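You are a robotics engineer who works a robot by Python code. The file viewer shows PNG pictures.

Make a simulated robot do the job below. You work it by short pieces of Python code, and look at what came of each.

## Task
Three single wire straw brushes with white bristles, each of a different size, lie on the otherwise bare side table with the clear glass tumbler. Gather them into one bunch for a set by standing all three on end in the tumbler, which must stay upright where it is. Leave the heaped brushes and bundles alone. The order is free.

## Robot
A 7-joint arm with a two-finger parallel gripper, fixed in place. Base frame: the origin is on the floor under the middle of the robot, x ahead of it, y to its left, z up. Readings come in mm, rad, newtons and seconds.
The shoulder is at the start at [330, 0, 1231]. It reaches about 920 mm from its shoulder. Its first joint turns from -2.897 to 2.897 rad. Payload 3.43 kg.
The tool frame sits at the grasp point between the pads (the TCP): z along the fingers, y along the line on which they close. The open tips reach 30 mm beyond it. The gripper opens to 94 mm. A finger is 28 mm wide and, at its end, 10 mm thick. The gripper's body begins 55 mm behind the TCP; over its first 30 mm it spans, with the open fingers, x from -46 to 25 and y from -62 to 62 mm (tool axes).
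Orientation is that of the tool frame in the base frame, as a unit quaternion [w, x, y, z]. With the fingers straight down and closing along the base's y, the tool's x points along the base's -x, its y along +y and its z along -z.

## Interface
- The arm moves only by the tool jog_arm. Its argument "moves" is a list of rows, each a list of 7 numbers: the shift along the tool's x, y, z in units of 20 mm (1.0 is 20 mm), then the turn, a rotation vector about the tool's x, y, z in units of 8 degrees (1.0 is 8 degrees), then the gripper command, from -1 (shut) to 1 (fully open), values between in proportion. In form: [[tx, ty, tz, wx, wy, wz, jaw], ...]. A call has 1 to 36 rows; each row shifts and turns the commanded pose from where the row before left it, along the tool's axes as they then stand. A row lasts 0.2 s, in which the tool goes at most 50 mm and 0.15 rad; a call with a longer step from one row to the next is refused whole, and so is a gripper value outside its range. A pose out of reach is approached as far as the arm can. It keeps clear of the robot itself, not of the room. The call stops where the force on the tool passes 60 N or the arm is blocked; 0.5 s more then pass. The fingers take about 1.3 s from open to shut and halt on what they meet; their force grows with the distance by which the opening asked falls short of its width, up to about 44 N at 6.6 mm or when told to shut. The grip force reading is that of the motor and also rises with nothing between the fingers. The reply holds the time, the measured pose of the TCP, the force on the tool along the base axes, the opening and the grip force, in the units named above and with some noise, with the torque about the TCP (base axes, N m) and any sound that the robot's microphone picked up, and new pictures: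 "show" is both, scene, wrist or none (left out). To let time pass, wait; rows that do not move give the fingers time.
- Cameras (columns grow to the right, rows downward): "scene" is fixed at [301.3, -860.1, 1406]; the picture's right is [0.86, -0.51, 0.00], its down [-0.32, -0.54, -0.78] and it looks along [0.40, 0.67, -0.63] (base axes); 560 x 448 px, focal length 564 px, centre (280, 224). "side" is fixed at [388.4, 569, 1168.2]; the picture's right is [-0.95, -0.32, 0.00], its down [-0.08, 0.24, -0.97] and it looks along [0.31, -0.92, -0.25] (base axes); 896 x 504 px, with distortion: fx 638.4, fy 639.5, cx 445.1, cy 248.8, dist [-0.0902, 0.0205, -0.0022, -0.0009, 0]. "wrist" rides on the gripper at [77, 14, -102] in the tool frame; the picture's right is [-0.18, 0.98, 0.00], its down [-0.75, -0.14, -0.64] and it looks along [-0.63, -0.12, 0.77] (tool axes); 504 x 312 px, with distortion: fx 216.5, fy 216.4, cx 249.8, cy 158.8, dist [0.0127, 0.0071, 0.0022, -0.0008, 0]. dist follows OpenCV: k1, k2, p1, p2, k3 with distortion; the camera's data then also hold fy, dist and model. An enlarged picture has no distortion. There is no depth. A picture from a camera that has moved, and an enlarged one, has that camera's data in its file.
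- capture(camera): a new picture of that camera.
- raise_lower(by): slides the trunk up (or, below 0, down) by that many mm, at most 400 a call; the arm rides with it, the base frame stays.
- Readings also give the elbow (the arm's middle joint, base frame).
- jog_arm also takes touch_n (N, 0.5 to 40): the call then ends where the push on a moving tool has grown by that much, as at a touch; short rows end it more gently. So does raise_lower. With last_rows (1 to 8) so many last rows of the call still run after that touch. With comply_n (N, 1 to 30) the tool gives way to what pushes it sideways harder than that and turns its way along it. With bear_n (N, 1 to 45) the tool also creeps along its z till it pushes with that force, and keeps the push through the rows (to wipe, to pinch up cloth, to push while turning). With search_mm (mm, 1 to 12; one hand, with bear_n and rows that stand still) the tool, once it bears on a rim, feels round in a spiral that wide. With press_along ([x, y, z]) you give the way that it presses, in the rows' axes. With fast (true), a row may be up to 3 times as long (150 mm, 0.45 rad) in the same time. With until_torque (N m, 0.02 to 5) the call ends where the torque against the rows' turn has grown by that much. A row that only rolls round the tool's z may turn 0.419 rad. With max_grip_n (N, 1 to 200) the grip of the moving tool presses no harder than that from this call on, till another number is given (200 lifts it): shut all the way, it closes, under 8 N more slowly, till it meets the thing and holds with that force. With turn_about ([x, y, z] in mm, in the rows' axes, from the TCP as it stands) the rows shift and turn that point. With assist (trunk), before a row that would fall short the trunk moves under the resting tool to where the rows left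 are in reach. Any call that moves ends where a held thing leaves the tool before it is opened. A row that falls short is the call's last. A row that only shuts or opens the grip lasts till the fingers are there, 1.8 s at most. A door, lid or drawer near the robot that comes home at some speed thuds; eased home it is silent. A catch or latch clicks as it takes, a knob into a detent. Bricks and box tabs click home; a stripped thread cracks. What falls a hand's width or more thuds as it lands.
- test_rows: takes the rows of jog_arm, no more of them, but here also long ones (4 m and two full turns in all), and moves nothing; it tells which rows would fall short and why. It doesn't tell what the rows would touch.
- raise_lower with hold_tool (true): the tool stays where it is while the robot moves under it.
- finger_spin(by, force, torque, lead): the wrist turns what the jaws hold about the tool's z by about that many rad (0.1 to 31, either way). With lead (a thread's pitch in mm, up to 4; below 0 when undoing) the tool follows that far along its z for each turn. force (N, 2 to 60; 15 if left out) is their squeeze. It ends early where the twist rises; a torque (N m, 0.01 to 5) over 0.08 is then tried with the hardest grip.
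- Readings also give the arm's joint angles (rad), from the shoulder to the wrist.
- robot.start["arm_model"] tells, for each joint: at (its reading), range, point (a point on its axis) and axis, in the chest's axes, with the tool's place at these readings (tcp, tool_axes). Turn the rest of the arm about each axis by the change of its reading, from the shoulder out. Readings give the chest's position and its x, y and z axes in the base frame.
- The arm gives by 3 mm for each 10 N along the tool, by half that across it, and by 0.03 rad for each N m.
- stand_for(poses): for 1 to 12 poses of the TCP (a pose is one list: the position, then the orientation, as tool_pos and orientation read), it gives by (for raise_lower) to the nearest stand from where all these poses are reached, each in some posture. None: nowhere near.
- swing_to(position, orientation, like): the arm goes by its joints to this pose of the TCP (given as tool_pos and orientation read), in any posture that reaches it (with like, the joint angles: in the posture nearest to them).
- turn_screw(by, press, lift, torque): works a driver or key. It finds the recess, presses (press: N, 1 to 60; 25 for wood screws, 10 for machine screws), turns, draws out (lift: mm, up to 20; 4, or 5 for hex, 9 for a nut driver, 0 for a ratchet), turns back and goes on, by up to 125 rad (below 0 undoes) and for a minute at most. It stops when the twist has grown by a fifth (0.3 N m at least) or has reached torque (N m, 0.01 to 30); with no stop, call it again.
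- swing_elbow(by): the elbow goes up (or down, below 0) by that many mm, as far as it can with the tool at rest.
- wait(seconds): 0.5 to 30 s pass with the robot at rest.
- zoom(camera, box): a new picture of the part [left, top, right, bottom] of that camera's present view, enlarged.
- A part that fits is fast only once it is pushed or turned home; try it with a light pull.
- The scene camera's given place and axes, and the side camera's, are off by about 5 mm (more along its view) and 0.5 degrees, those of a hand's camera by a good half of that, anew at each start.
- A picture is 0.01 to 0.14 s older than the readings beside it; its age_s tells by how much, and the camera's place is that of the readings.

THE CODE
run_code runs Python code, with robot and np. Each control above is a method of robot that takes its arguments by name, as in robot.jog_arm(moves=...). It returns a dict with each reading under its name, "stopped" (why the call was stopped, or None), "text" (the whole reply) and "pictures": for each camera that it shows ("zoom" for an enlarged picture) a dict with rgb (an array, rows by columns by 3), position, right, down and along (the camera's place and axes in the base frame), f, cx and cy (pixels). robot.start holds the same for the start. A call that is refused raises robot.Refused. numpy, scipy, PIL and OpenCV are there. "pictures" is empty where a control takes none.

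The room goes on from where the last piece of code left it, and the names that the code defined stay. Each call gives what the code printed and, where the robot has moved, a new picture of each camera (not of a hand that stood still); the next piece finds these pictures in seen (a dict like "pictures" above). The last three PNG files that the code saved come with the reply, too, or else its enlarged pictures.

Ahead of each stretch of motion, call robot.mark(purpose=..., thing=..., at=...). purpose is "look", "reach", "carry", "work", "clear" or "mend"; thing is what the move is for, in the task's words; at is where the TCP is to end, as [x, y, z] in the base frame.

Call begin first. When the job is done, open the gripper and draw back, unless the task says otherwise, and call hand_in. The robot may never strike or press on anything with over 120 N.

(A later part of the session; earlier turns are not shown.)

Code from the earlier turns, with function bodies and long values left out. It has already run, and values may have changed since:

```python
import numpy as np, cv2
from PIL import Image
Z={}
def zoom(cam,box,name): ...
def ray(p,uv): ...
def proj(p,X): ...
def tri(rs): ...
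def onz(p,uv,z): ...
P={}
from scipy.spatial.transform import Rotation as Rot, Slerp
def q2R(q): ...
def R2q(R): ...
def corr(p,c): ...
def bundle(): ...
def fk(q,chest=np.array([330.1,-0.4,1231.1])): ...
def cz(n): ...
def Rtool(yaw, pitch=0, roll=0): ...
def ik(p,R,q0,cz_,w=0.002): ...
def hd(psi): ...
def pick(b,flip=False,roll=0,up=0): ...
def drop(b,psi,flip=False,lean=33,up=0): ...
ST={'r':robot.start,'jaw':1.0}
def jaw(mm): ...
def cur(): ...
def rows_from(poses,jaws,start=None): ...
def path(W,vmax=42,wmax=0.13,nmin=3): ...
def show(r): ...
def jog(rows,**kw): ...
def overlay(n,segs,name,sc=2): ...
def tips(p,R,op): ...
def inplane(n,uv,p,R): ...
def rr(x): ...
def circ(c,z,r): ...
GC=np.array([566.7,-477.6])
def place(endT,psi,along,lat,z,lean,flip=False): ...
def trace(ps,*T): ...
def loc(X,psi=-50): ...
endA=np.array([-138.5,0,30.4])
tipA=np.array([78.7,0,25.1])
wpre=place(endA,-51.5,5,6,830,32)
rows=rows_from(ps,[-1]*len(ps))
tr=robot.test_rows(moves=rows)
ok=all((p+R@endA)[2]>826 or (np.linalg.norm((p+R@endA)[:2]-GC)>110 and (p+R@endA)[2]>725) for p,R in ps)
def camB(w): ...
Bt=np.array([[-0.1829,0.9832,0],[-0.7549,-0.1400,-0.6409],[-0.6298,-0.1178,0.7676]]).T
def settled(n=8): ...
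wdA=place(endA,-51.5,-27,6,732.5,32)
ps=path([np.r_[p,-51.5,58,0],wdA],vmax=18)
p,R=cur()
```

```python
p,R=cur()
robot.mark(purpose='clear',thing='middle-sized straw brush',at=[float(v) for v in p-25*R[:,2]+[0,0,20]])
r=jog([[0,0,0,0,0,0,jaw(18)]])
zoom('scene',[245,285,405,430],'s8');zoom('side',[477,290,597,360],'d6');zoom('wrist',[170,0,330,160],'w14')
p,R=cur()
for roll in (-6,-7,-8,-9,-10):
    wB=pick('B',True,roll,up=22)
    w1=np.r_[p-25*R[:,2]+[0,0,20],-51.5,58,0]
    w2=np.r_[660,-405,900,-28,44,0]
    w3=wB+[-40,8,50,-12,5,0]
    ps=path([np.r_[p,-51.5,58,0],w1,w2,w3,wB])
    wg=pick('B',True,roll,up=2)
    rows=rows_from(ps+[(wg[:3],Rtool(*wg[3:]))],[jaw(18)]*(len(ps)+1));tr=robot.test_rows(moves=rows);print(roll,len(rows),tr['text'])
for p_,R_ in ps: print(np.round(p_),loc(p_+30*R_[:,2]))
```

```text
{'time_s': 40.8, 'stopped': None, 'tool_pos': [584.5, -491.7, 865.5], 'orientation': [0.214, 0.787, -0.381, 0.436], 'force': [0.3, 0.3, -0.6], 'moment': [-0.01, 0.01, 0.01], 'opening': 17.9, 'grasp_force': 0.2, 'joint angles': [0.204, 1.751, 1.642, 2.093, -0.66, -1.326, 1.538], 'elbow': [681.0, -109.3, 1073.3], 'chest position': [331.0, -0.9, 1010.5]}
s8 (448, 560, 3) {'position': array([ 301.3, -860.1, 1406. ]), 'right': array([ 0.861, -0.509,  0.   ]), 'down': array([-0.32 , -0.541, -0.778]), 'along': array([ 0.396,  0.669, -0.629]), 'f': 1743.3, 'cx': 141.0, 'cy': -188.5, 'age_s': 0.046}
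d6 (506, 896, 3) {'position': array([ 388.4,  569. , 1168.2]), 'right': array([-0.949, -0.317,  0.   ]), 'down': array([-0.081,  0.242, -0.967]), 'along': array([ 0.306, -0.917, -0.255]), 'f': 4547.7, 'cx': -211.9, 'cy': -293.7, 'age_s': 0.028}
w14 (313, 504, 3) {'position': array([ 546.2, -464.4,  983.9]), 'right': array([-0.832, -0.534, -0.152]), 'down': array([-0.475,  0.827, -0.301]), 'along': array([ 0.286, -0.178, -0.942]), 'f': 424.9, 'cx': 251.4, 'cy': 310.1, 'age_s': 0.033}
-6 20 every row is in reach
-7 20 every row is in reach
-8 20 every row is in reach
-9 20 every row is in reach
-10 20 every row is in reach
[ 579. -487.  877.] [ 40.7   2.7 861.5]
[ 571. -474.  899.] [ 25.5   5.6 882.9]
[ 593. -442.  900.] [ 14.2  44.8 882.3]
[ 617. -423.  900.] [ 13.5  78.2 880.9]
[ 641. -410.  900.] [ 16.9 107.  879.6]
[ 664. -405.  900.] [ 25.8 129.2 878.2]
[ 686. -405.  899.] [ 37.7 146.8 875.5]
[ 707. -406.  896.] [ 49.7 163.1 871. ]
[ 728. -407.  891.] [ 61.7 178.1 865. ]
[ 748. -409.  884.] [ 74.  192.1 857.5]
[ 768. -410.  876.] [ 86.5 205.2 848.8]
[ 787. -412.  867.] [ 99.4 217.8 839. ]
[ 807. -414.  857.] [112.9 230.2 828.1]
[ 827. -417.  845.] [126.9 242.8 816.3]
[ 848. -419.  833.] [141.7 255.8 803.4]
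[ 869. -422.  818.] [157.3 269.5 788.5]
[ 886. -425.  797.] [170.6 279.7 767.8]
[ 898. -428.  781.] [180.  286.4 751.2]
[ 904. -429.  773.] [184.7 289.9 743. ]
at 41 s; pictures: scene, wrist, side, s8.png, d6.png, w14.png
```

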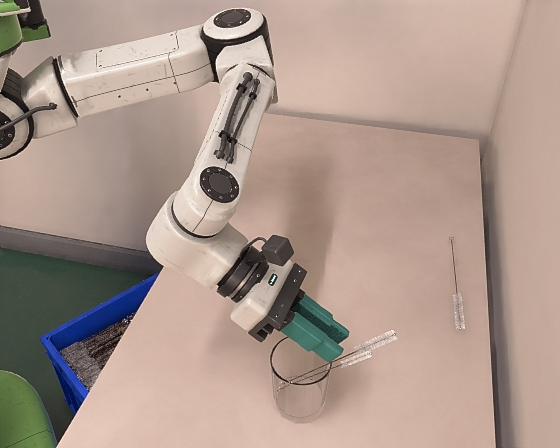

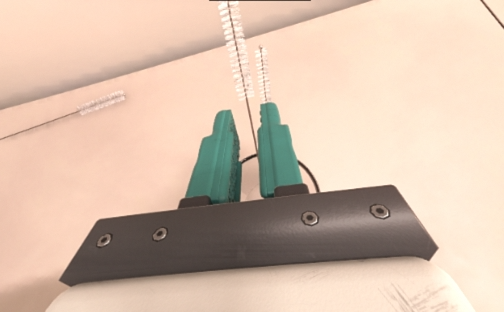

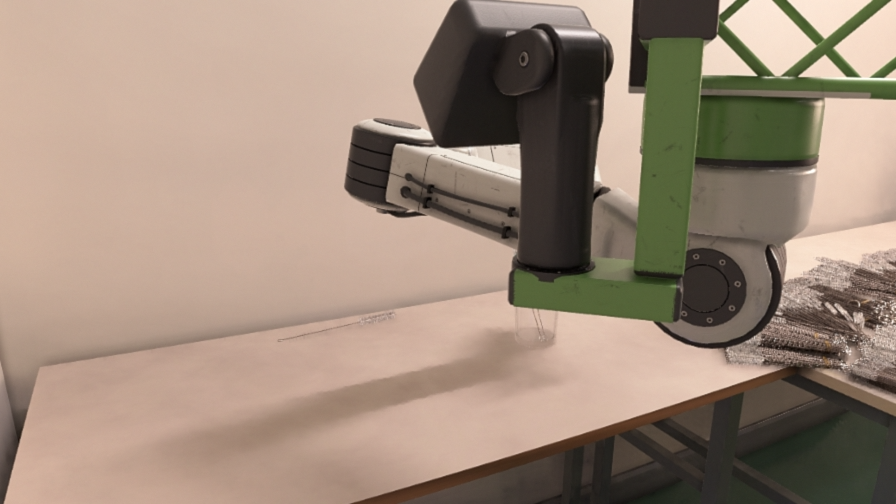

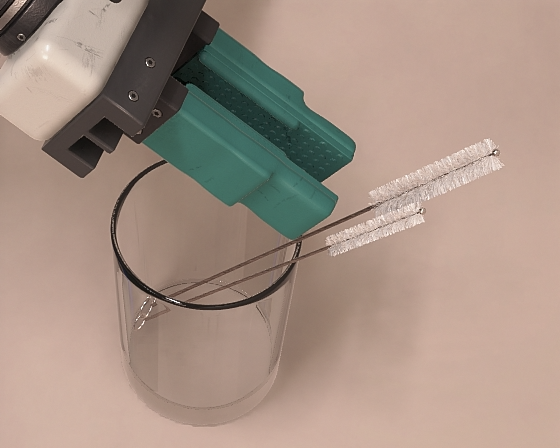

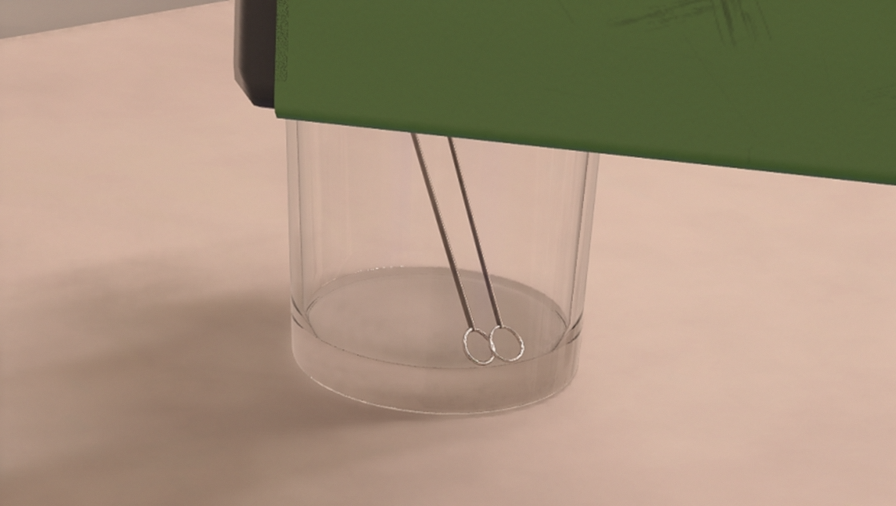

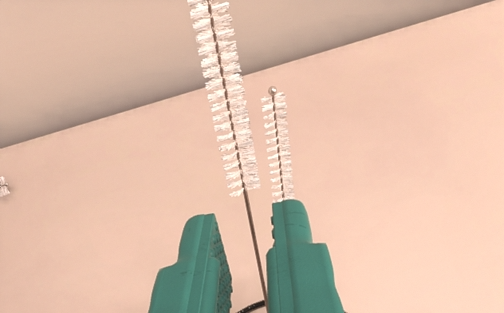

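```python
p,R=cur();rollB=-7.5
wB=pick('B',True,rollB,up=22)
w1=np.r_[p-25*R[:,2]+[0,0,20],-51.5,58,0]
w2=np.r_[660,-415,900,-28,44,0]
w3=wB+[-40,8,50,-12,5,0]
ps=path([np.r_[p,-51.5,58,0],w1,w2,w3,wB])
rows=rows_from(ps,[jaw(18)]*len(ps));tr=robot.test_rows(moves=rows);print(len(rows),tr['text'])
if 'every row' in tr['text']:
    robot.mark(purpose='reach',thing='large straw brush',at=[float(v) for v in pick('B',True,rollB,up=2)[:3]])
    r=jog(rows);print(wB)
    zoom('wrist',[150,0,350,200],'w15');zoom('scene',[400,225,515,340],'s9');zoom('side',[260,280,420,370],'d7')
```

```text
19 every row is in reach
{'time_s': 45.1, 'stopped': None, 'tool_pos': [904.6, -428.1, 775.1], 'orientation': [0.06, 0.908, 0.415, 0.026], 'force': [-0.2, -1.5, 0.8], 'moment': [-0.02, 0.01, -0.05], 'opening': 17.9, 'grasp_force': 0.0, 'joint angles': [0.365, 1.485, 1.372, 0.393, -1.353, -1.436, 1.534], 'elbow': [662.6, -164.8, 988.0], 'chest position': [330.3, 0.1, 1011.6]}
[ 904.506 -430.182  772.743   49.047    0.      -7.5  ]
w15 (313, 504, 3) {'position': array([ 957.2, -371.9,  876. ]), 'right': array([ 0.615, -0.778,  0.129]), 'down': array([-0.663, -0.421,  0.619]), 'along': array([-0.427, -0.466, -0.775]), 'f': 339.7, 'cx': 251.4, 'cy': 248.0, 'age_s': 0.035}
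s9 (448, 560, 3) {'position': array([ 301.3, -860.1, 1406. ]), 'right': array([ 0.861, -0.509,  0.   ]), 'down': array([-0.32 , -0.541, -0.778]), 'along': array([ 0.396,  0.669, -0.629]), 'f': 2198.1, 'cx': -411.5, 'cy': -3.9, 'age_s': 0.049}
d7 (506, 896, 3) {'position': array([ 388.4,  569. , 1168.2]), 'right': array([-0.949, -0.317,  0.   ]), 'down': array([-0.081,  0.242, -0.967]), 'along': array([ 0.306, -0.917, -0.255]), 'f': 3531.0, 'cx': 1034.6, 'cy': -172.3, 'age_s': 0.03}
at 45 s; pictures: scene, wrist, side, w15.png, s9.png, d7.png
```

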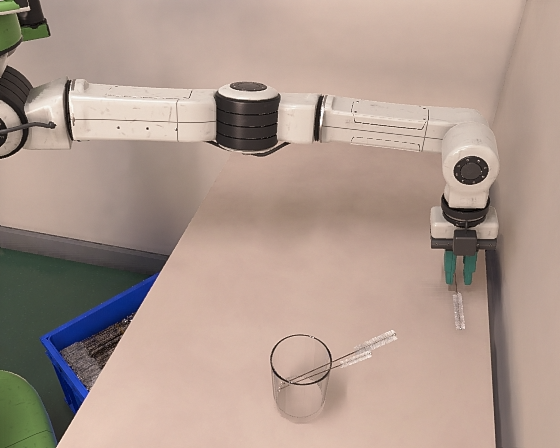

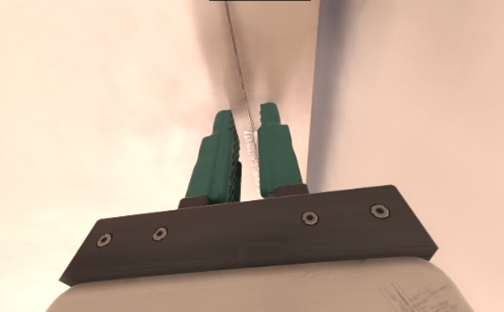

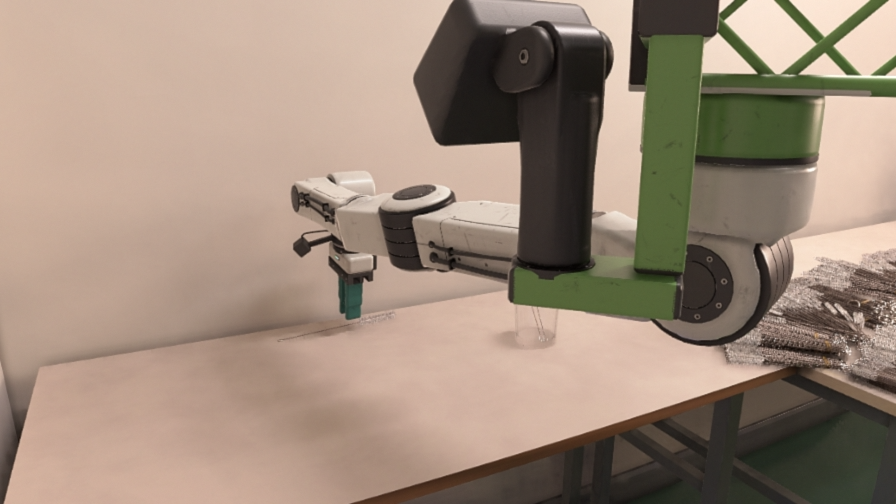

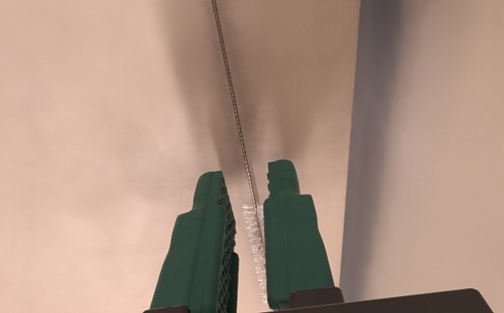

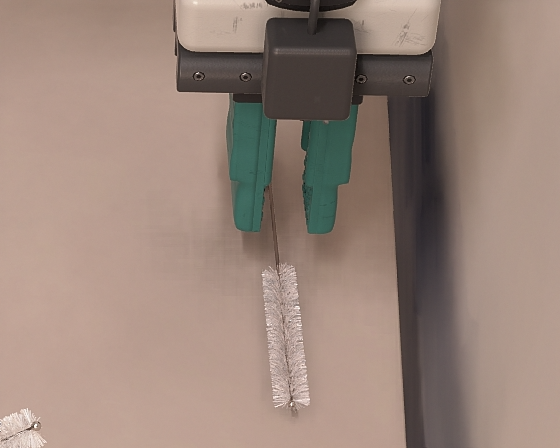

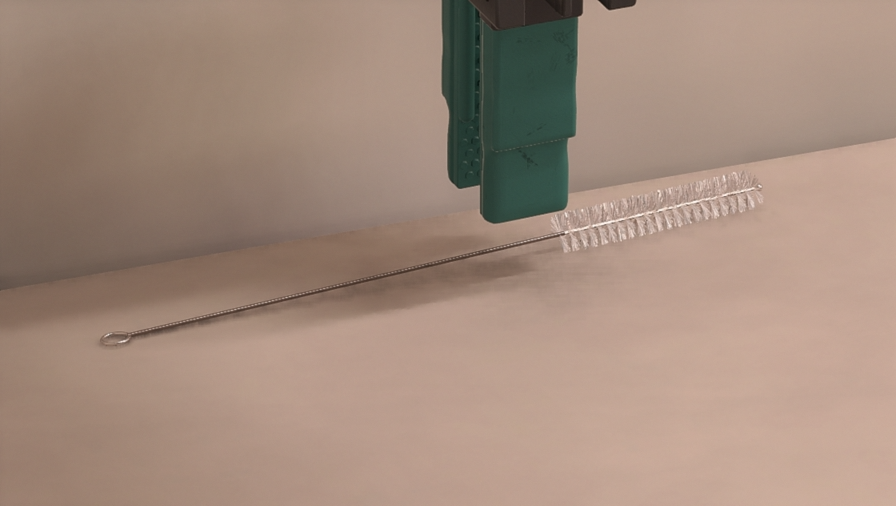

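```python
p,R=cur()
N,e=tri([ray(cz('w15'),(256,209)),ray(cz('d7'),(565,233.5)),ray(cz('s9'),(278,272))]);print(N,e)
F=onz(cz('w15'),(213.5,0),724)
print(R.T@(N-p),R.T@(F-p),R.T@(P['Bloop']-p),R.T@(P['Btip']-p))
print('finger mid scene',proj(cz('s9'),p+R@[-13.5,0,30]),'wrist',proj(cz('w15'),p+R@[13.5,0,30]))
d=P['Bloop']-N;d/=np.linalg.norm(d);g=N+d*22;print(g)
tg=np.r_[g[:2],723.0]-30*R[:,2]+0.5*np.r_[R[:2,2]/np.linalg.norm(R[:2,2]),0];print(tg,R.T@(tg-p))
ps=path([np.r_[p,49.1,0,rollB],np.r_[tg+[0,0,3],49.1,0,rollB]],vmax=10)
if np.linalg.norm((tg-p)[:2])<6:
    r=jog(rows_from(ps,[jaw(14)]*len(ps)))
    dz=r['tool_pos'][2]-tg[2]
    p,R=cur();v=R.T@[0,0,-dz/3]/20
    r=jog([[float(v[0]),float(v[1]),float(v[2]),0,0,0,jaw(14)]]*3,touch_n=2.0)
    zoom('wrist',[190,50,310,170],'w16');zoom('scene',[415,255,509,330],'s10');zoom('side',[280,285,420,364],'d8')
```

```text
[ 895.302 -446.642  725.59 ] [array([ 1.7, -0.1, -0.6]), array([-1.6, -0.8,  0.1]), array([-0. ,  1. ,  0.6])]
[-19.976  -1.4    49.804] [69.477  0.537 51.43 ] [132.988  -1.71   54.161] [-95.655  -1.139  47.726]
finger mid scene [[284.92  230.077]] wrist [[242.67  171.279]]
[ 909.723 -430.042  724.907]
[ 907.187 -427.758  752.744] [ 2.01  -1.198 22.386]
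{'time_s': 46.6, 'stopped': None, 'tool_pos': [907.7, -429.7, 755.3], 'orientation': [0.058, 0.908, 0.414, 0.03], 'force': [0.2, -0.9, -0.1], 'moment': [0.02, -0.02, -0.01], 'opening': 13.5, 'grasp_force': 0.2, 'joint angles': [0.393, 1.463, 1.368, 0.333, -1.335, -1.405, 1.564], 'elbow': [657.5, -177.4, 978.1], 'chest position': [330.3, 0.0, 1011.6]}
{'time_s': 47.8, 'stopped': None, 'tool_pos': [906.8, -428.9, 752.7], 'orientation': [0.058, 0.908, 0.414, 0.03], 'force': [0.4, 0.4, -0.3], 'moment': [0.01, 0.0, 0.04], 'opening': 13.5, 'grasp_force': 0.0, 'joint angles': [0.389, 1.459, 1.368, 0.342, -1.335, -1.405, 1.56], 'elbow': [657.1, -176.0, 980.1], 'chest position': [330.3, 0.0, 1011.6]}
w16 (313, 504, 3) {'position': array([ 958.9, -371.8,  855.8]), 'right': array([ 0.615, -0.778,  0.126]), 'down': array([-0.665, -0.427,  0.612]), 'along': array([-0.423, -0.46 , -0.781]), 'f': 564.0, 'cx': 251.3, 'cy': 283.3, 'age_s': 0.054}
s10 (448, 560, 3) {'position': array([ 301.3, -860.1, 1406. ]), 'right': array([ 0.861, -0.509,  0.   ]), 'down': array([-0.32 , -0.541, -0.778]), 'along': array([ 0.396,  0.669, -0.629]), 'f': 3361.4, 'cx': -804.3, 'cy': -184.1, 'age_s': 0.034}
d8 (506, 896, 3) {'position': array([ 388.4,  569. , 1168.2]), 'right': array([-0.949, -0.317,  0.   ]), 'down': array([-0.081,  0.242, -0.967]), 'along': array([ 0.306, -0.917, -0.255]), 'f': 4030.4, 'cx': 1052.9, 'cy': -228.5, 'age_s': 0.049}
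at 48 s; pictures: scene, wrist, side, w16.png, s10.png, d8.png
```

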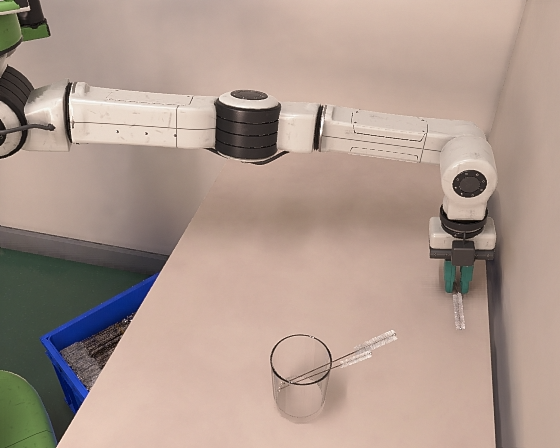

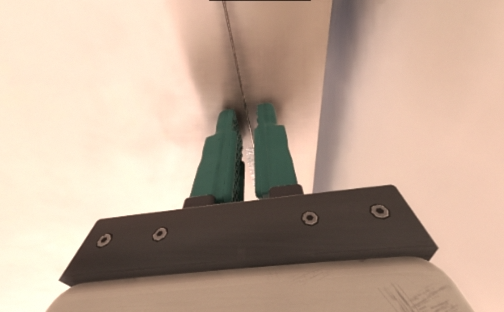

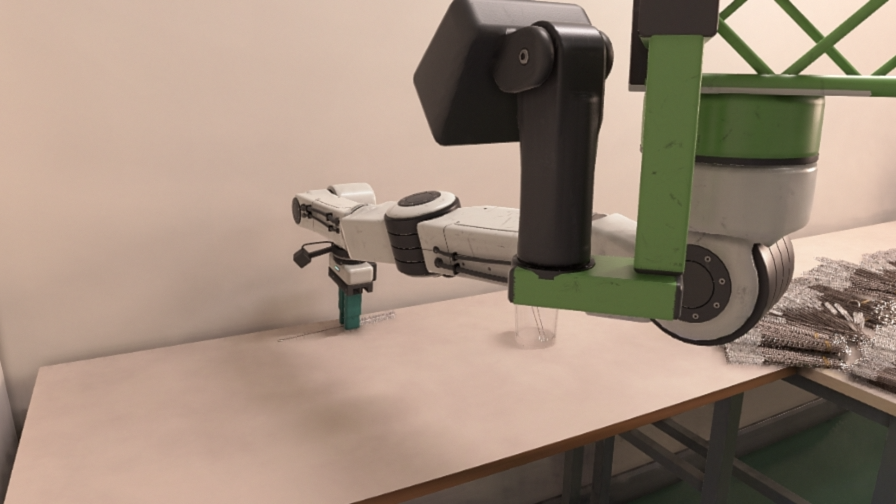

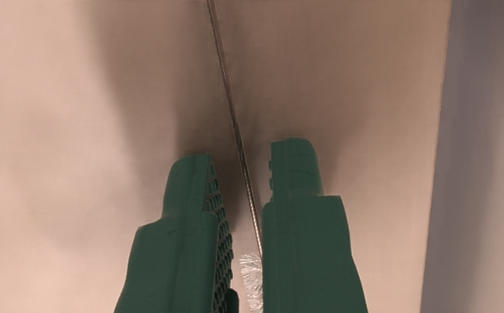

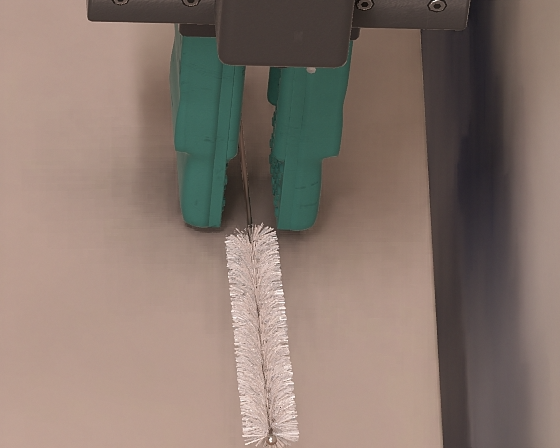

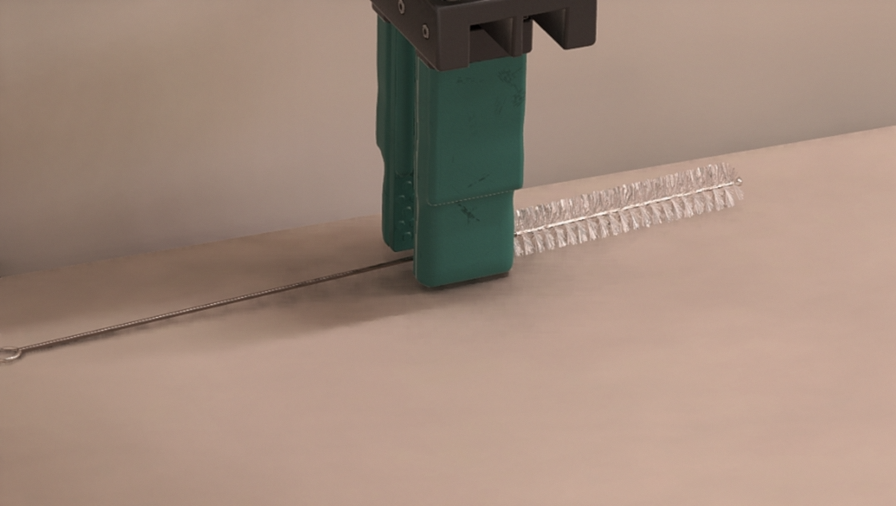

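```python
r=jog([[0,0,0.035,0,0,0,-1],[0,0,0,0,0,0,-1],[0,0,0,0,0,0,-1]],max_grip_n=25)
zoom('side',[260,280,420,370],'d9');zoom('wrist',[190,50,310,170],'w17');zoom('scene',[400,225,515,340],'s11')
```

```text
{'time_s': 49.1, 'stopped': None, 'tool_pos': [905.9, -428.3, 751.8], 'orientation': [0.057, 0.908, 0.414, 0.029], 'force': [-0.2, 0.2, -0.4], 'moment': [0.01, 0.01, 0.01], 'opening': 0.2, 'grasp_force': 34.0, 'joint angles': [0.387, 1.457, 1.368, 0.346, -1.333, -1.403, 1.559], 'elbow': [654.7, -174.3, 979.5], 'chest position': [330.3, 0.0, 1011.6]}
d9 (506, 896, 3) {'position': array([ 388.4,  569. , 1168.2]), 'right': array([-0.949, -0.317,  0.   ]), 'down': array([-0.081,  0.242, -0.967]), 'along': array([ 0.306, -0.917, -0.255]), 'f': 3531.0, 'cx': 1034.6, 'cy': -172.3, 'age_s': 0.033}
w17 (313, 504, 3) {'position': array([ 957.5, -371.5,  854.4]), 'right': array([ 0.616, -0.778,  0.127]), 'down': array([-0.665, -0.426,  0.614]), 'along': array([-0.423, -0.462, -0.779]), 'f': 564.0, 'cx': 251.3, 'cy': 283.3, 'age_s': 0.038}
s11 (448, 560, 3) {'position': array([ 301.3, -860.1, 1406. ]), 'right': array([ 0.861, -0.509,  0.   ]), 'down': array([-0.32 , -0.541, -0.778]), 'along': array([ 0.396,  0.669, -0.629]), 'f': 2198.1, 'cx': -411.5, 'cy': -3.9, 'age_s': 0.051}
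at 49 s; pictures: scene, wrist, side, d9.png, w17.png, s11.png
```

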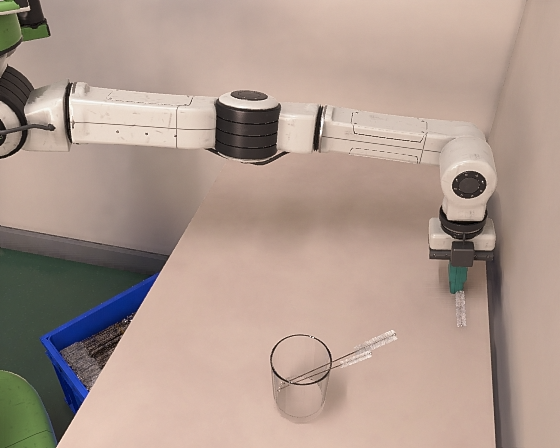

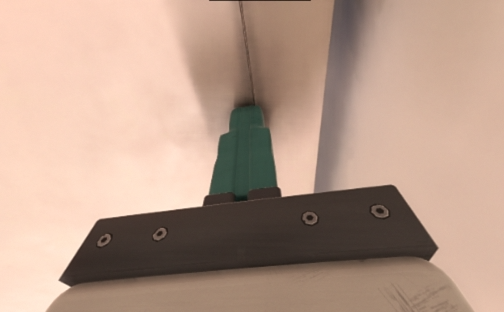

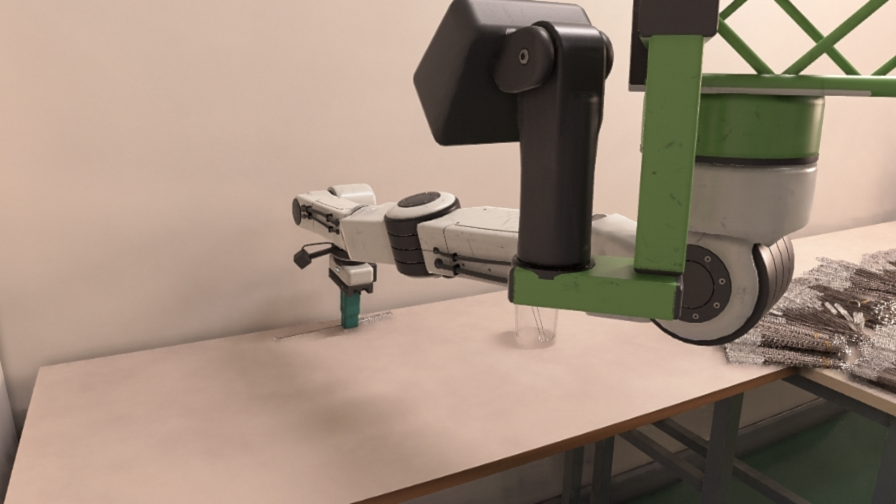

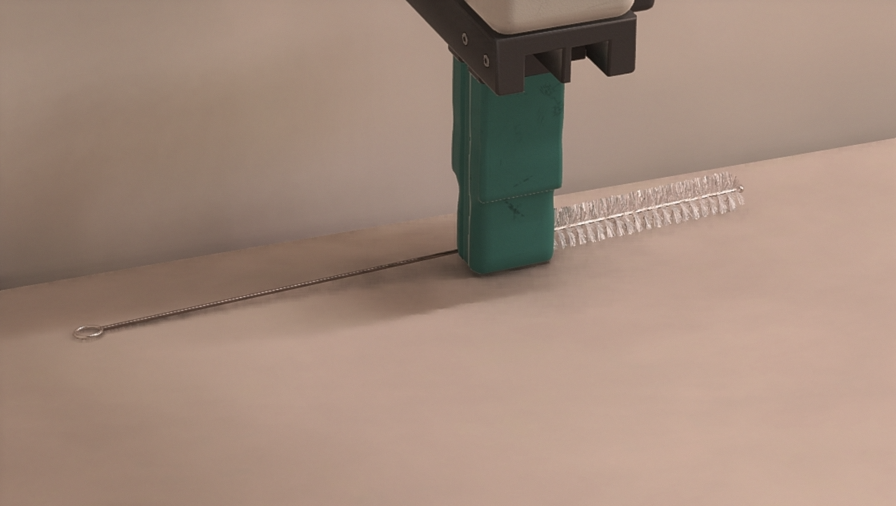

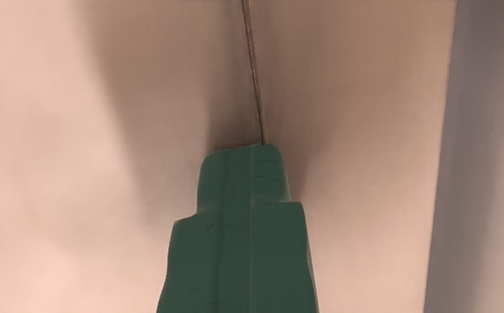

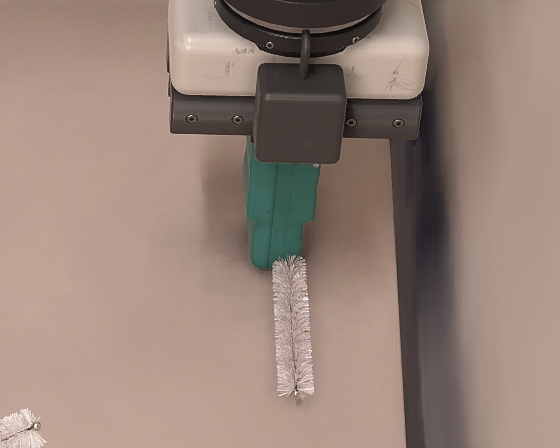

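```python
p,R=cur()
T,e=tri([ray(cz('d9'),(741,189)),ray(cz('s11'),(296,394))]);print(T,e,R.T@(T-p))
L=onz(cz('d9'),(88,332),721);print(L,R.T@(L-p),np.linalg.norm(L-T))
print(P['Btip'],P['Bloop'],np.linalg.norm(P['Btip']-P['Bloop']))
zoom('side',[310,300,385,342],'d10');zoom('wrist',[215,75,285,135],'w18');zoom('scene',[435,272,485,312],'s12')
```

```text
[ 851.094 -499.704  728.149] [array([-0.1, -0. , -0.1]), array([0.1, 0. , 0.1])] [-89.977   2.42   23.662]
[1006.551 -332.459  721.   ] [138.186   9.052  32.98 ] 228.44880348902137
[ 845.762 -503.846  727.88 ] [ 995.612 -331.176  720.835] 228.73489825786396
d10 (506, 896, 3) {'position': array([ 388.4,  569. , 1168.2]), 'right': array([-0.949, -0.317,  0.   ]), 'down': array([-0.081,  0.242, -0.967]), 'along': array([ 0.306, -0.917, -0.255]), 'f': 7560.2, 'cx': 1609.0, 'cy': -605.3, 'age_s': 0.033}
w18 (313, 504, 3) {'position': array([ 957.5, -371.5,  854.4]), 'right': array([ 0.616, -0.778,  0.127]), 'down': array([-0.665, -0.426,  0.614]), 'along': array([-0.423, -0.462, -0.779]), 'f': 1126.3, 'cx': 250.6, 'cy': 436.3, 'age_s': 0.038}
s12 (448, 560, 3) {'position': array([ 301.3, -860.1, 1406. ]), 'right': array([ 0.861, -0.509,  0.   ]), 'down': array([-0.32 , -0.541, -0.778]), 'along': array([ 0.396,  0.669, -0.629]), 'f': 6319.4, 'cx': -1736.0, 'cy': -537.6, 'age_s': 0.051}
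at 49 s; pictures: d10.png, w18.png, s12.png
```

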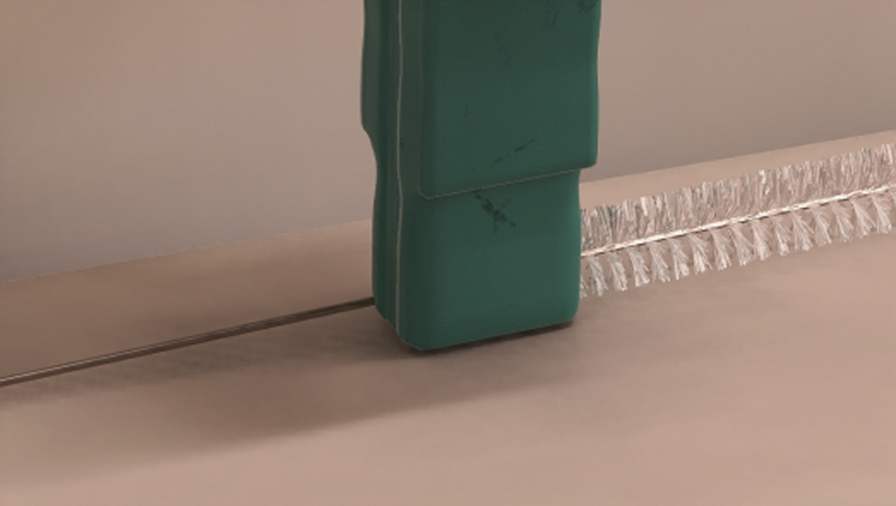

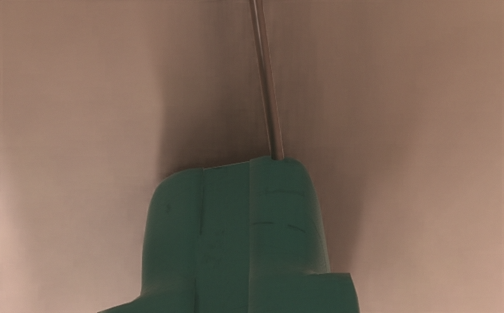

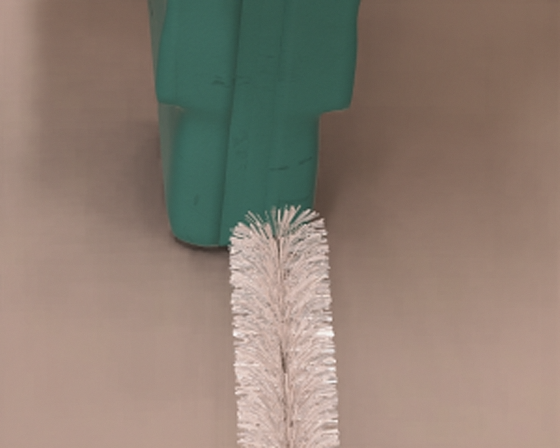

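```python
r=robot.wait(seconds=0.5);ST['r']=r;show(r);print(r['text'])
zoom('side',[260,280,420,370],'d9');zoom('wrist',[215,75,285,135],'w18');zoom('scene',[400,225,515,340],'s11')
```

```text
{'time_s': 49.6, 'stopped': None, 'tool_pos': [906.0, -428.3, 751.8], 'orientation': [0.057, 0.908, 0.415, 0.029], 'force': [-0.9, -0.1, 0.1], 'moment': [-0.02, 0.01, -0.03], 'opening': 0.2, 'grasp_force': 34.5, 'joint angles': [0.387, 1.457, 1.368, 0.346, -1.333, -1.403, 1.559], 'elbow': [654.7, -174.3, 979.5], 'chest position': [330.3, 0.0, 1011.6]}
time_s: 49.6
tool_pos: [906.0, -428.3, 751.8]
orientation: [0.057, 0.908, 0.415, 0.029]
force: [-0.9, -0.1, 0.1]
mean force: [0.23, 0.01, 0.07]
moment: [-0.02, 0.01, -0.03]
opening: 0.2
grasp_force: 34.5
joint angles: [0.387, 1.457, 1.368, 0.346, -1.333, -1.403, 1.559]
elbow: [654.7, -174.3, 979.5]
trunk travel left (down, up): [-206.0, 404.0]
chest position: [330.3, 0.0, 1011.6]
chest axes: [[1.0, 0.0, -0.0002], [0.0, 1.0, 0.0001], [0.0002, -0.0001, 1.0]]
d9 (506, 896, 3) {'position': array([ 388.4,  569. , 1168.2]), 'right': array([-0.949, -0.317,  0.   ]), 'down': array([-0.081,  0.242, -0.967]), 'along': array([ 0.306, -0.917, -0.255]), 'f': 3531.0, 'cx': 1034.6, 'cy': -172.3, 'age_s': 0.043}
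w18 (313, 504, 3) {'position': array([ 957.5, -371.5,  854.5]), 'right': array([ 0.616, -0.778,  0.127]), 'down': array([-0.665, -0.426,  0.614]), 'along': array([-0.423, -0.462, -0.779]), 'f': 1126.3, 'cx': 250.6, 'cy': 436.3, 'age_s': 0.048}
s11 (448, 560, 3) {'position': array([ 301.3, -860.1, 1406. ]), 'right': array([ 0.861, -0.509,  0.   ]), 'down': array([-0.32 , -0.541, -0.778]), 'along': array([ 0.396,  0.669, -0.629]), 'f': 2198.1, 'cx': -411.5, 'cy': -3.9, 'age_s': 0.028}
at 50 s; pictures: scene, wrist, side, d9.png, w18.png, s11.png
```

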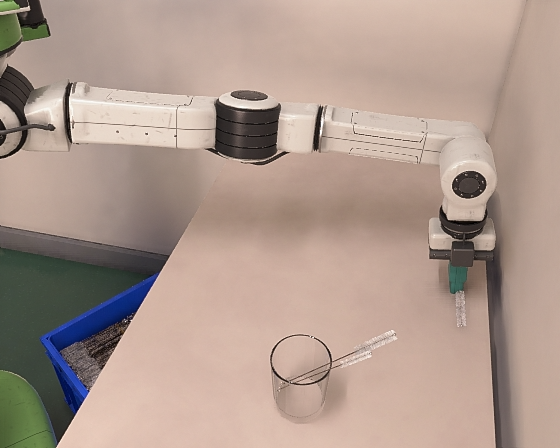

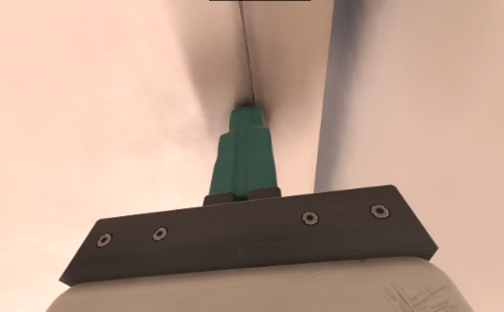

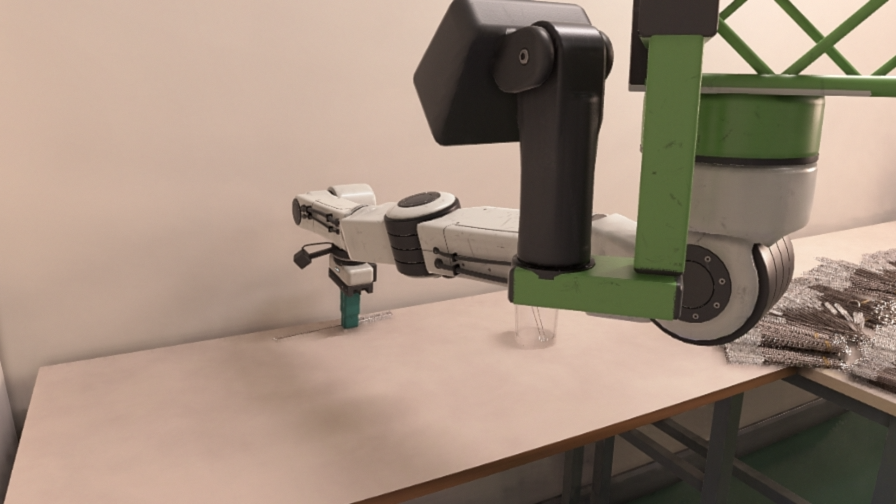

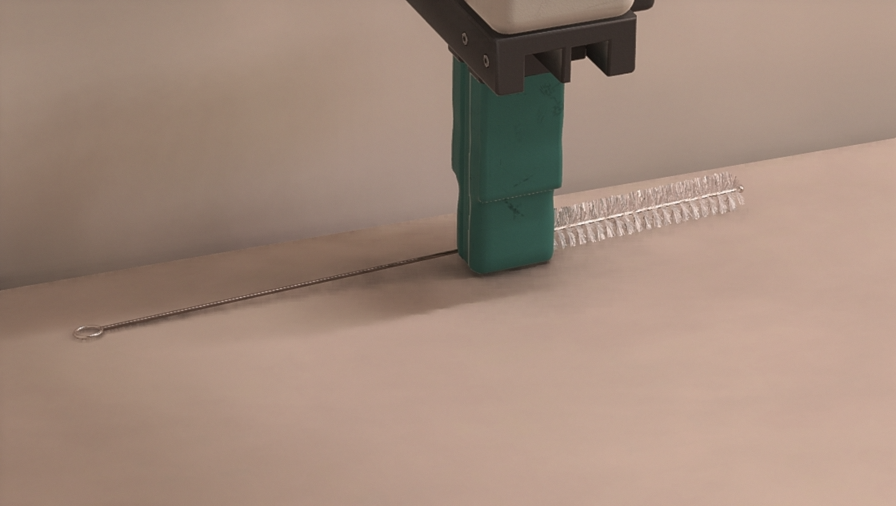

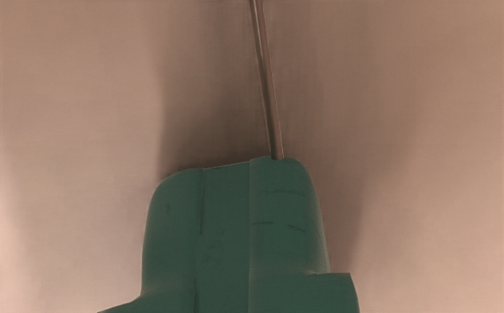

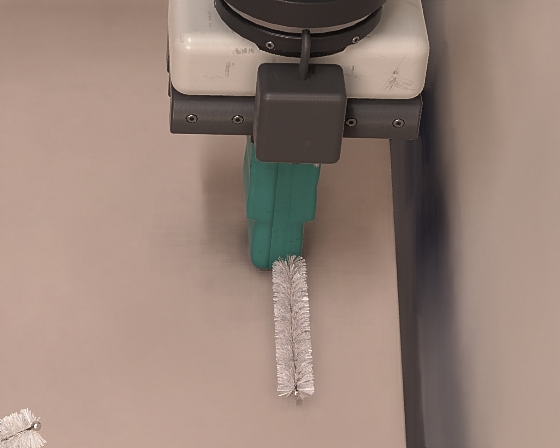

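```python
zoom('wrist',[215,75,285,135],'w18');zoom('side',[310,300,385,342],'d10');zoom('scene',[435,272,485,312],'s12')
def crop(n,box,sc,name,gam=0.6):
    a=Z[n]['rgb'][box[1]:box[3],box[0]:box[2]].astype(float)/255
    a=(np.clip(a**gam*1.15,0,1)*255).astype(np.uint8)
    Image.fromarray(a).resize((a.shape[1]*sc,a.shape[0]*sc),Image.BICUBIC).save(name+'.png')
crop('w18',(190,100,350,210),6,'o1');crop('d10',(320,250,480,360),6,'o2');crop('s12',(160,150,360,300),5,'o3')
p,R=cur()
for y in (0,4.5,10):
    for z in (26,28,30): print(y,z,proj(cz('d10'),p+R@[14,y,z]),proj(cz('w18'),p+R@[14,y,z]))
```

```text
w18 (313, 504, 3) {'position': array([ 957.5, -371.5,  854.5]), 'right': array([ 0.616, -0.778,  0.127]), 'down': array([-0.665, -0.426,  0.614]), 'along': array([-0.423, -0.462, -0.779]), 'f': 1126.3, 'cx': 250.6, 'cy': 436.3, 'age_s': 0.048}
d10 (506, 896, 3) {'position': array([ 388.4,  569. , 1168.2]), 'right': array([-0.949, -0.317,  0.   ]), 'down': array([-0.081,  0.242, -0.967]), 'along': array([ 0.306, -0.917, -0.255]), 'f': 7560.2, 'cx': 1609.0, 'cy': -605.3, 'age_s': 0.043}
s12 (448, 560, 3) {'position': array([ 301.3, -860.1, 1406. ]), 'right': array([ 0.861, -0.509,  0.   ]), 'down': array([-0.32 , -0.541, -0.778]), 'along': array([ 0.396,  0.669, -0.629]), 'f': 6319.4, 'cx': -1736.0, 'cy': -537.6, 'age_s': 0.028}
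0 26 [[385.799 305.521]] [[229.082 190.226]]
0 28 [[385.651 316.868]] [[229.327 182.444]]
0 30 [[385.502 328.202]] [[229.567 174.834]]
4.5 26 [[374.916 292.953]] [[265.66  184.006]]
4.5 28 [[374.774 304.274]] [[265.498 176.263]]
4.5 30 [[374.633 315.581]] [[265.34  168.691]]
10 26 [[361.703 277.695]] [[310.759 176.336]]
10 28 [[361.57  288.983]] [[310.092 168.643]]
10 30 [[361.437 300.258]] [[309.44  161.119]]
at 50 s; pictures: o1.png, o2.png, o3.png
```

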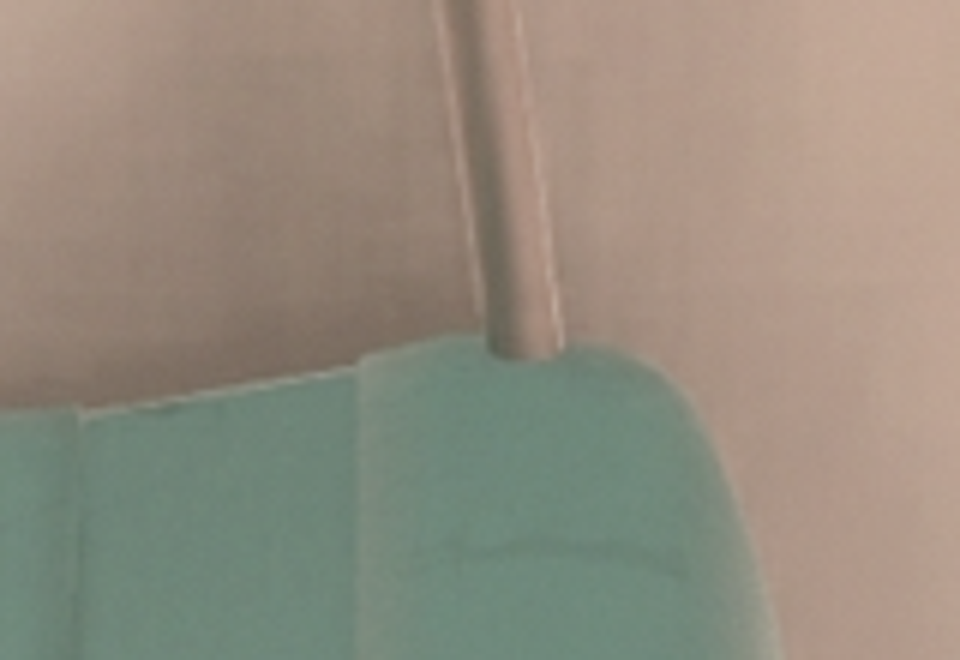

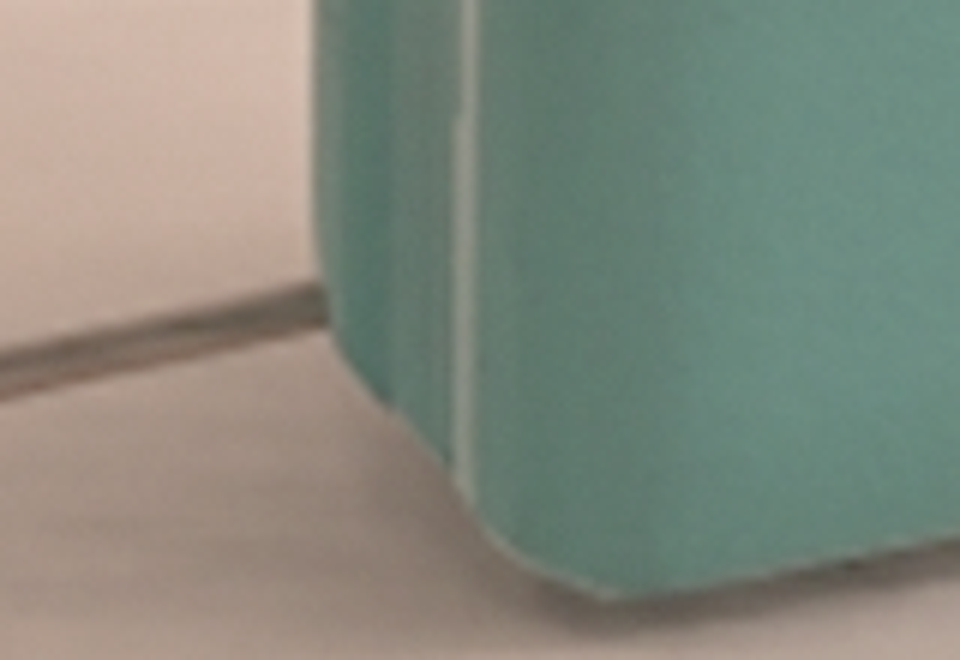

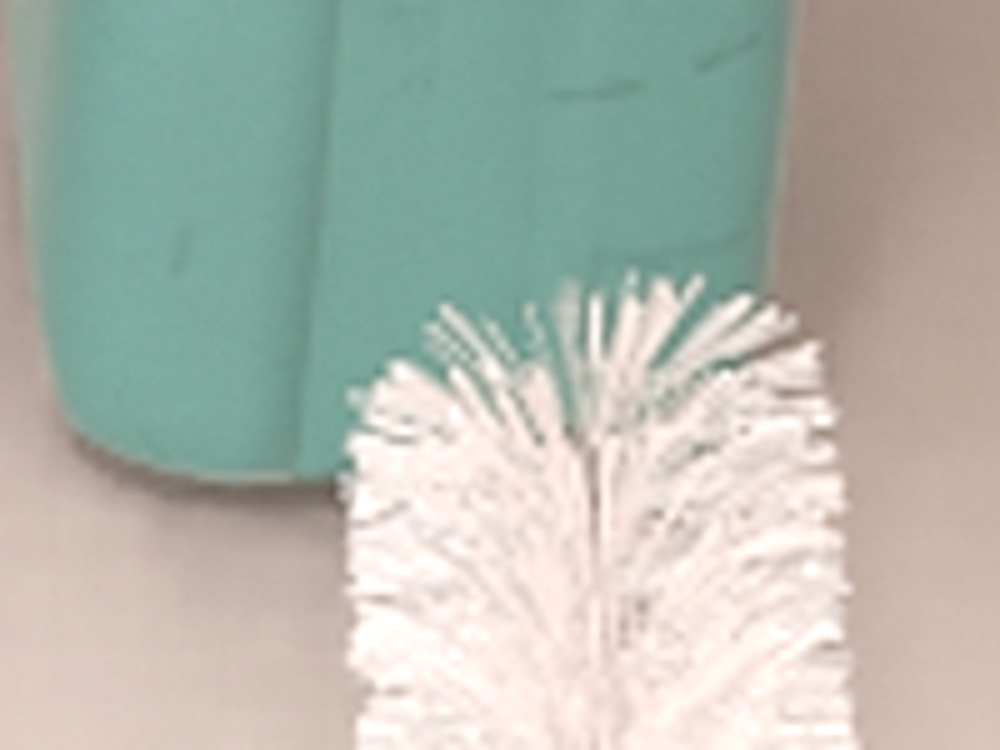

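```python
p,R=cur()
robot.mark(purpose='mend',thing='large straw brush',at=[float(v) for v in p-12*R[:,2]])
r=jog([[0,0,-0.1,0,0,0,-1],[0,0,-0.2,0,0,0,-1],[0,0,-0.3,0,0,0,-1]])
zoom('side',[260,280,420,370],'d9');zoom('wrist',[190,50,310,170],'w17');zoom('scene',[400,225,515,340],'s11')
```

```text
{'time_s': 50.7, 'stopped': None, 'tool_pos': [905.0, -426.3, 763.5], 'orientation': [0.057, 0.907, 0.416, 0.029], 'force': [-0.2, 0.0, -1.1], 'moment': [0.04, -0.02, 0.01], 'opening': 0.2, 'grasp_force': 34.0, 'joint angles': [0.367, 1.47, 1.363, 0.389, -1.33, -1.426, 1.536], 'elbow': [661.8, -165.6, 982.2], 'chest position': [330.3, 0.0, 1011.6]}
d9 (506, 896, 3) {'position': array([ 388.4,  569. , 1168.2]), 'right': array([-0.949, -0.317,  0.   ]), 'down': array([-0.081,  0.242, -0.967]), 'along': array([ 0.306, -0.917, -0.255]), 'f': 3531.0, 'cx': 1034.6, 'cy': -172.3, 'age_s': 0.034}
w17 (313, 504, 3) {'position': array([ 956.5, -372.1,  867.1]), 'right': array([ 0.617, -0.777,  0.125]), 'down': array([-0.663, -0.427,  0.615]), 'along': array([-0.424, -0.462, -0.779]), 'f': 564.0, 'cx': 251.3, 'cy': 283.3, 'age_s': 0.029}
s11 (448, 560, 3) {'position': array([ 301.3, -860.1, 1406. ]), 'right': array([ 0.861, -0.509,  0.   ]), 'down': array([-0.32 , -0.541, -0.778]), 'along': array([ 0.396,  0.669, -0.629]), 'f': 2198.1, 'cx': -411.5, 'cy': -3.9, 'age_s': 0.043}
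at 52 s; pictures: scene, wrist, side, d9.png, w17.png, s11.png
```

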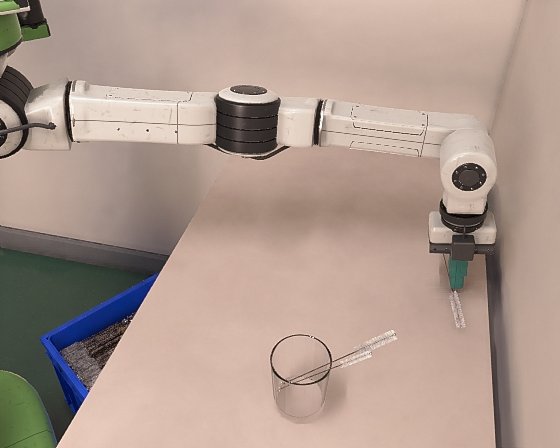

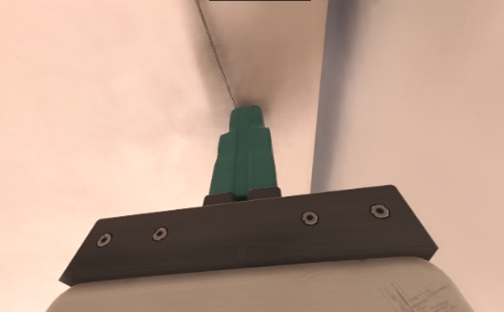

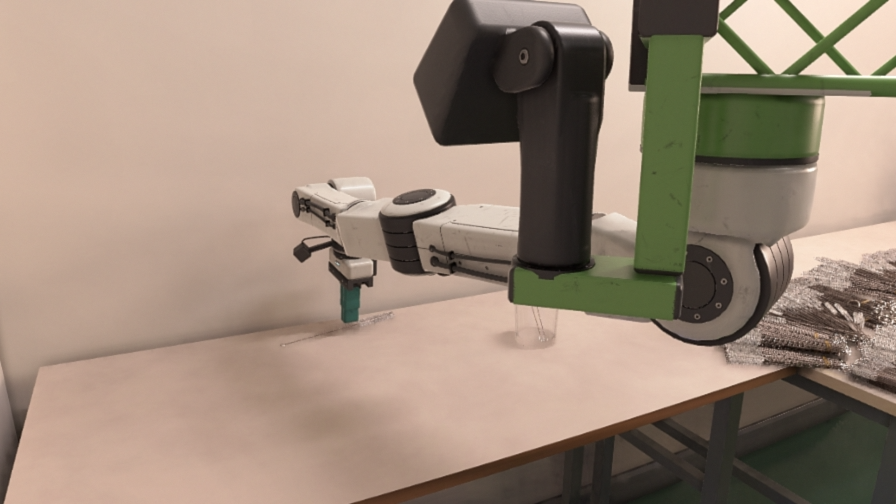

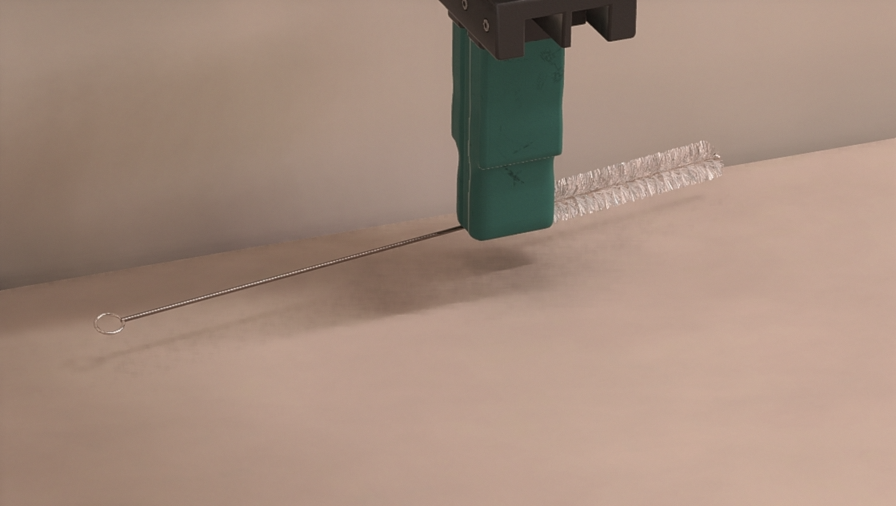

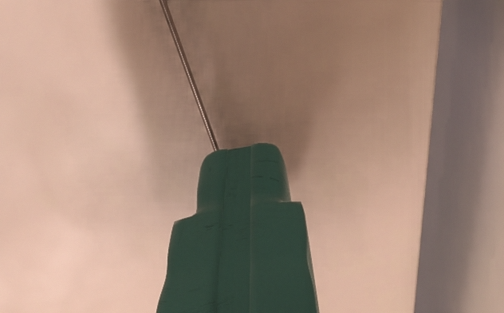

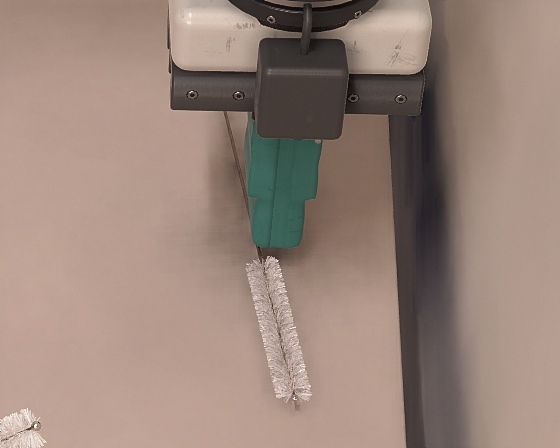

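```python
zoom('side',[260,280,420,370],'d11');zoom('wrist',[150,0,350,200],'w19');zoom('scene',[400,225,515,340],'s13')
```

```text
d11 (506, 896, 3) {'position': array([ 388.4,  569. , 1168.2]), 'right': array([-0.949, -0.317,  0.   ]), 'down': array([-0.081,  0.242, -0.967]), 'along': array([ 0.306, -0.917, -0.255]), 'f': 3531.0, 'cx': 1034.6, 'cy': -172.3, 'age_s': 0.024}
w19 (313, 504, 3) {'position': array([ 956.5, -372.1,  867.1]), 'right': array([ 0.617, -0.777,  0.125]), 'down': array([-0.663, -0.427,  0.615]), 'along': array([-0.424, -0.462, -0.779]), 'f': 339.7, 'cx': 251.4, 'cy': 248.0, 'age_s': 0.03}
s13 (448, 560, 3) {'position': array([ 301.3, -860.1, 1406. ]), 'right': array([ 0.861, -0.509,  0.   ]), 'down': array([-0.32 , -0.541, -0.778]), 'along': array([ 0.396,  0.669, -0.629]), 'f': 2198.1, 'cx': -411.5, 'cy': -3.9, 'age_s': 0.043}
at 52 s; pictures: d11.png, w19.png, s13.png
```

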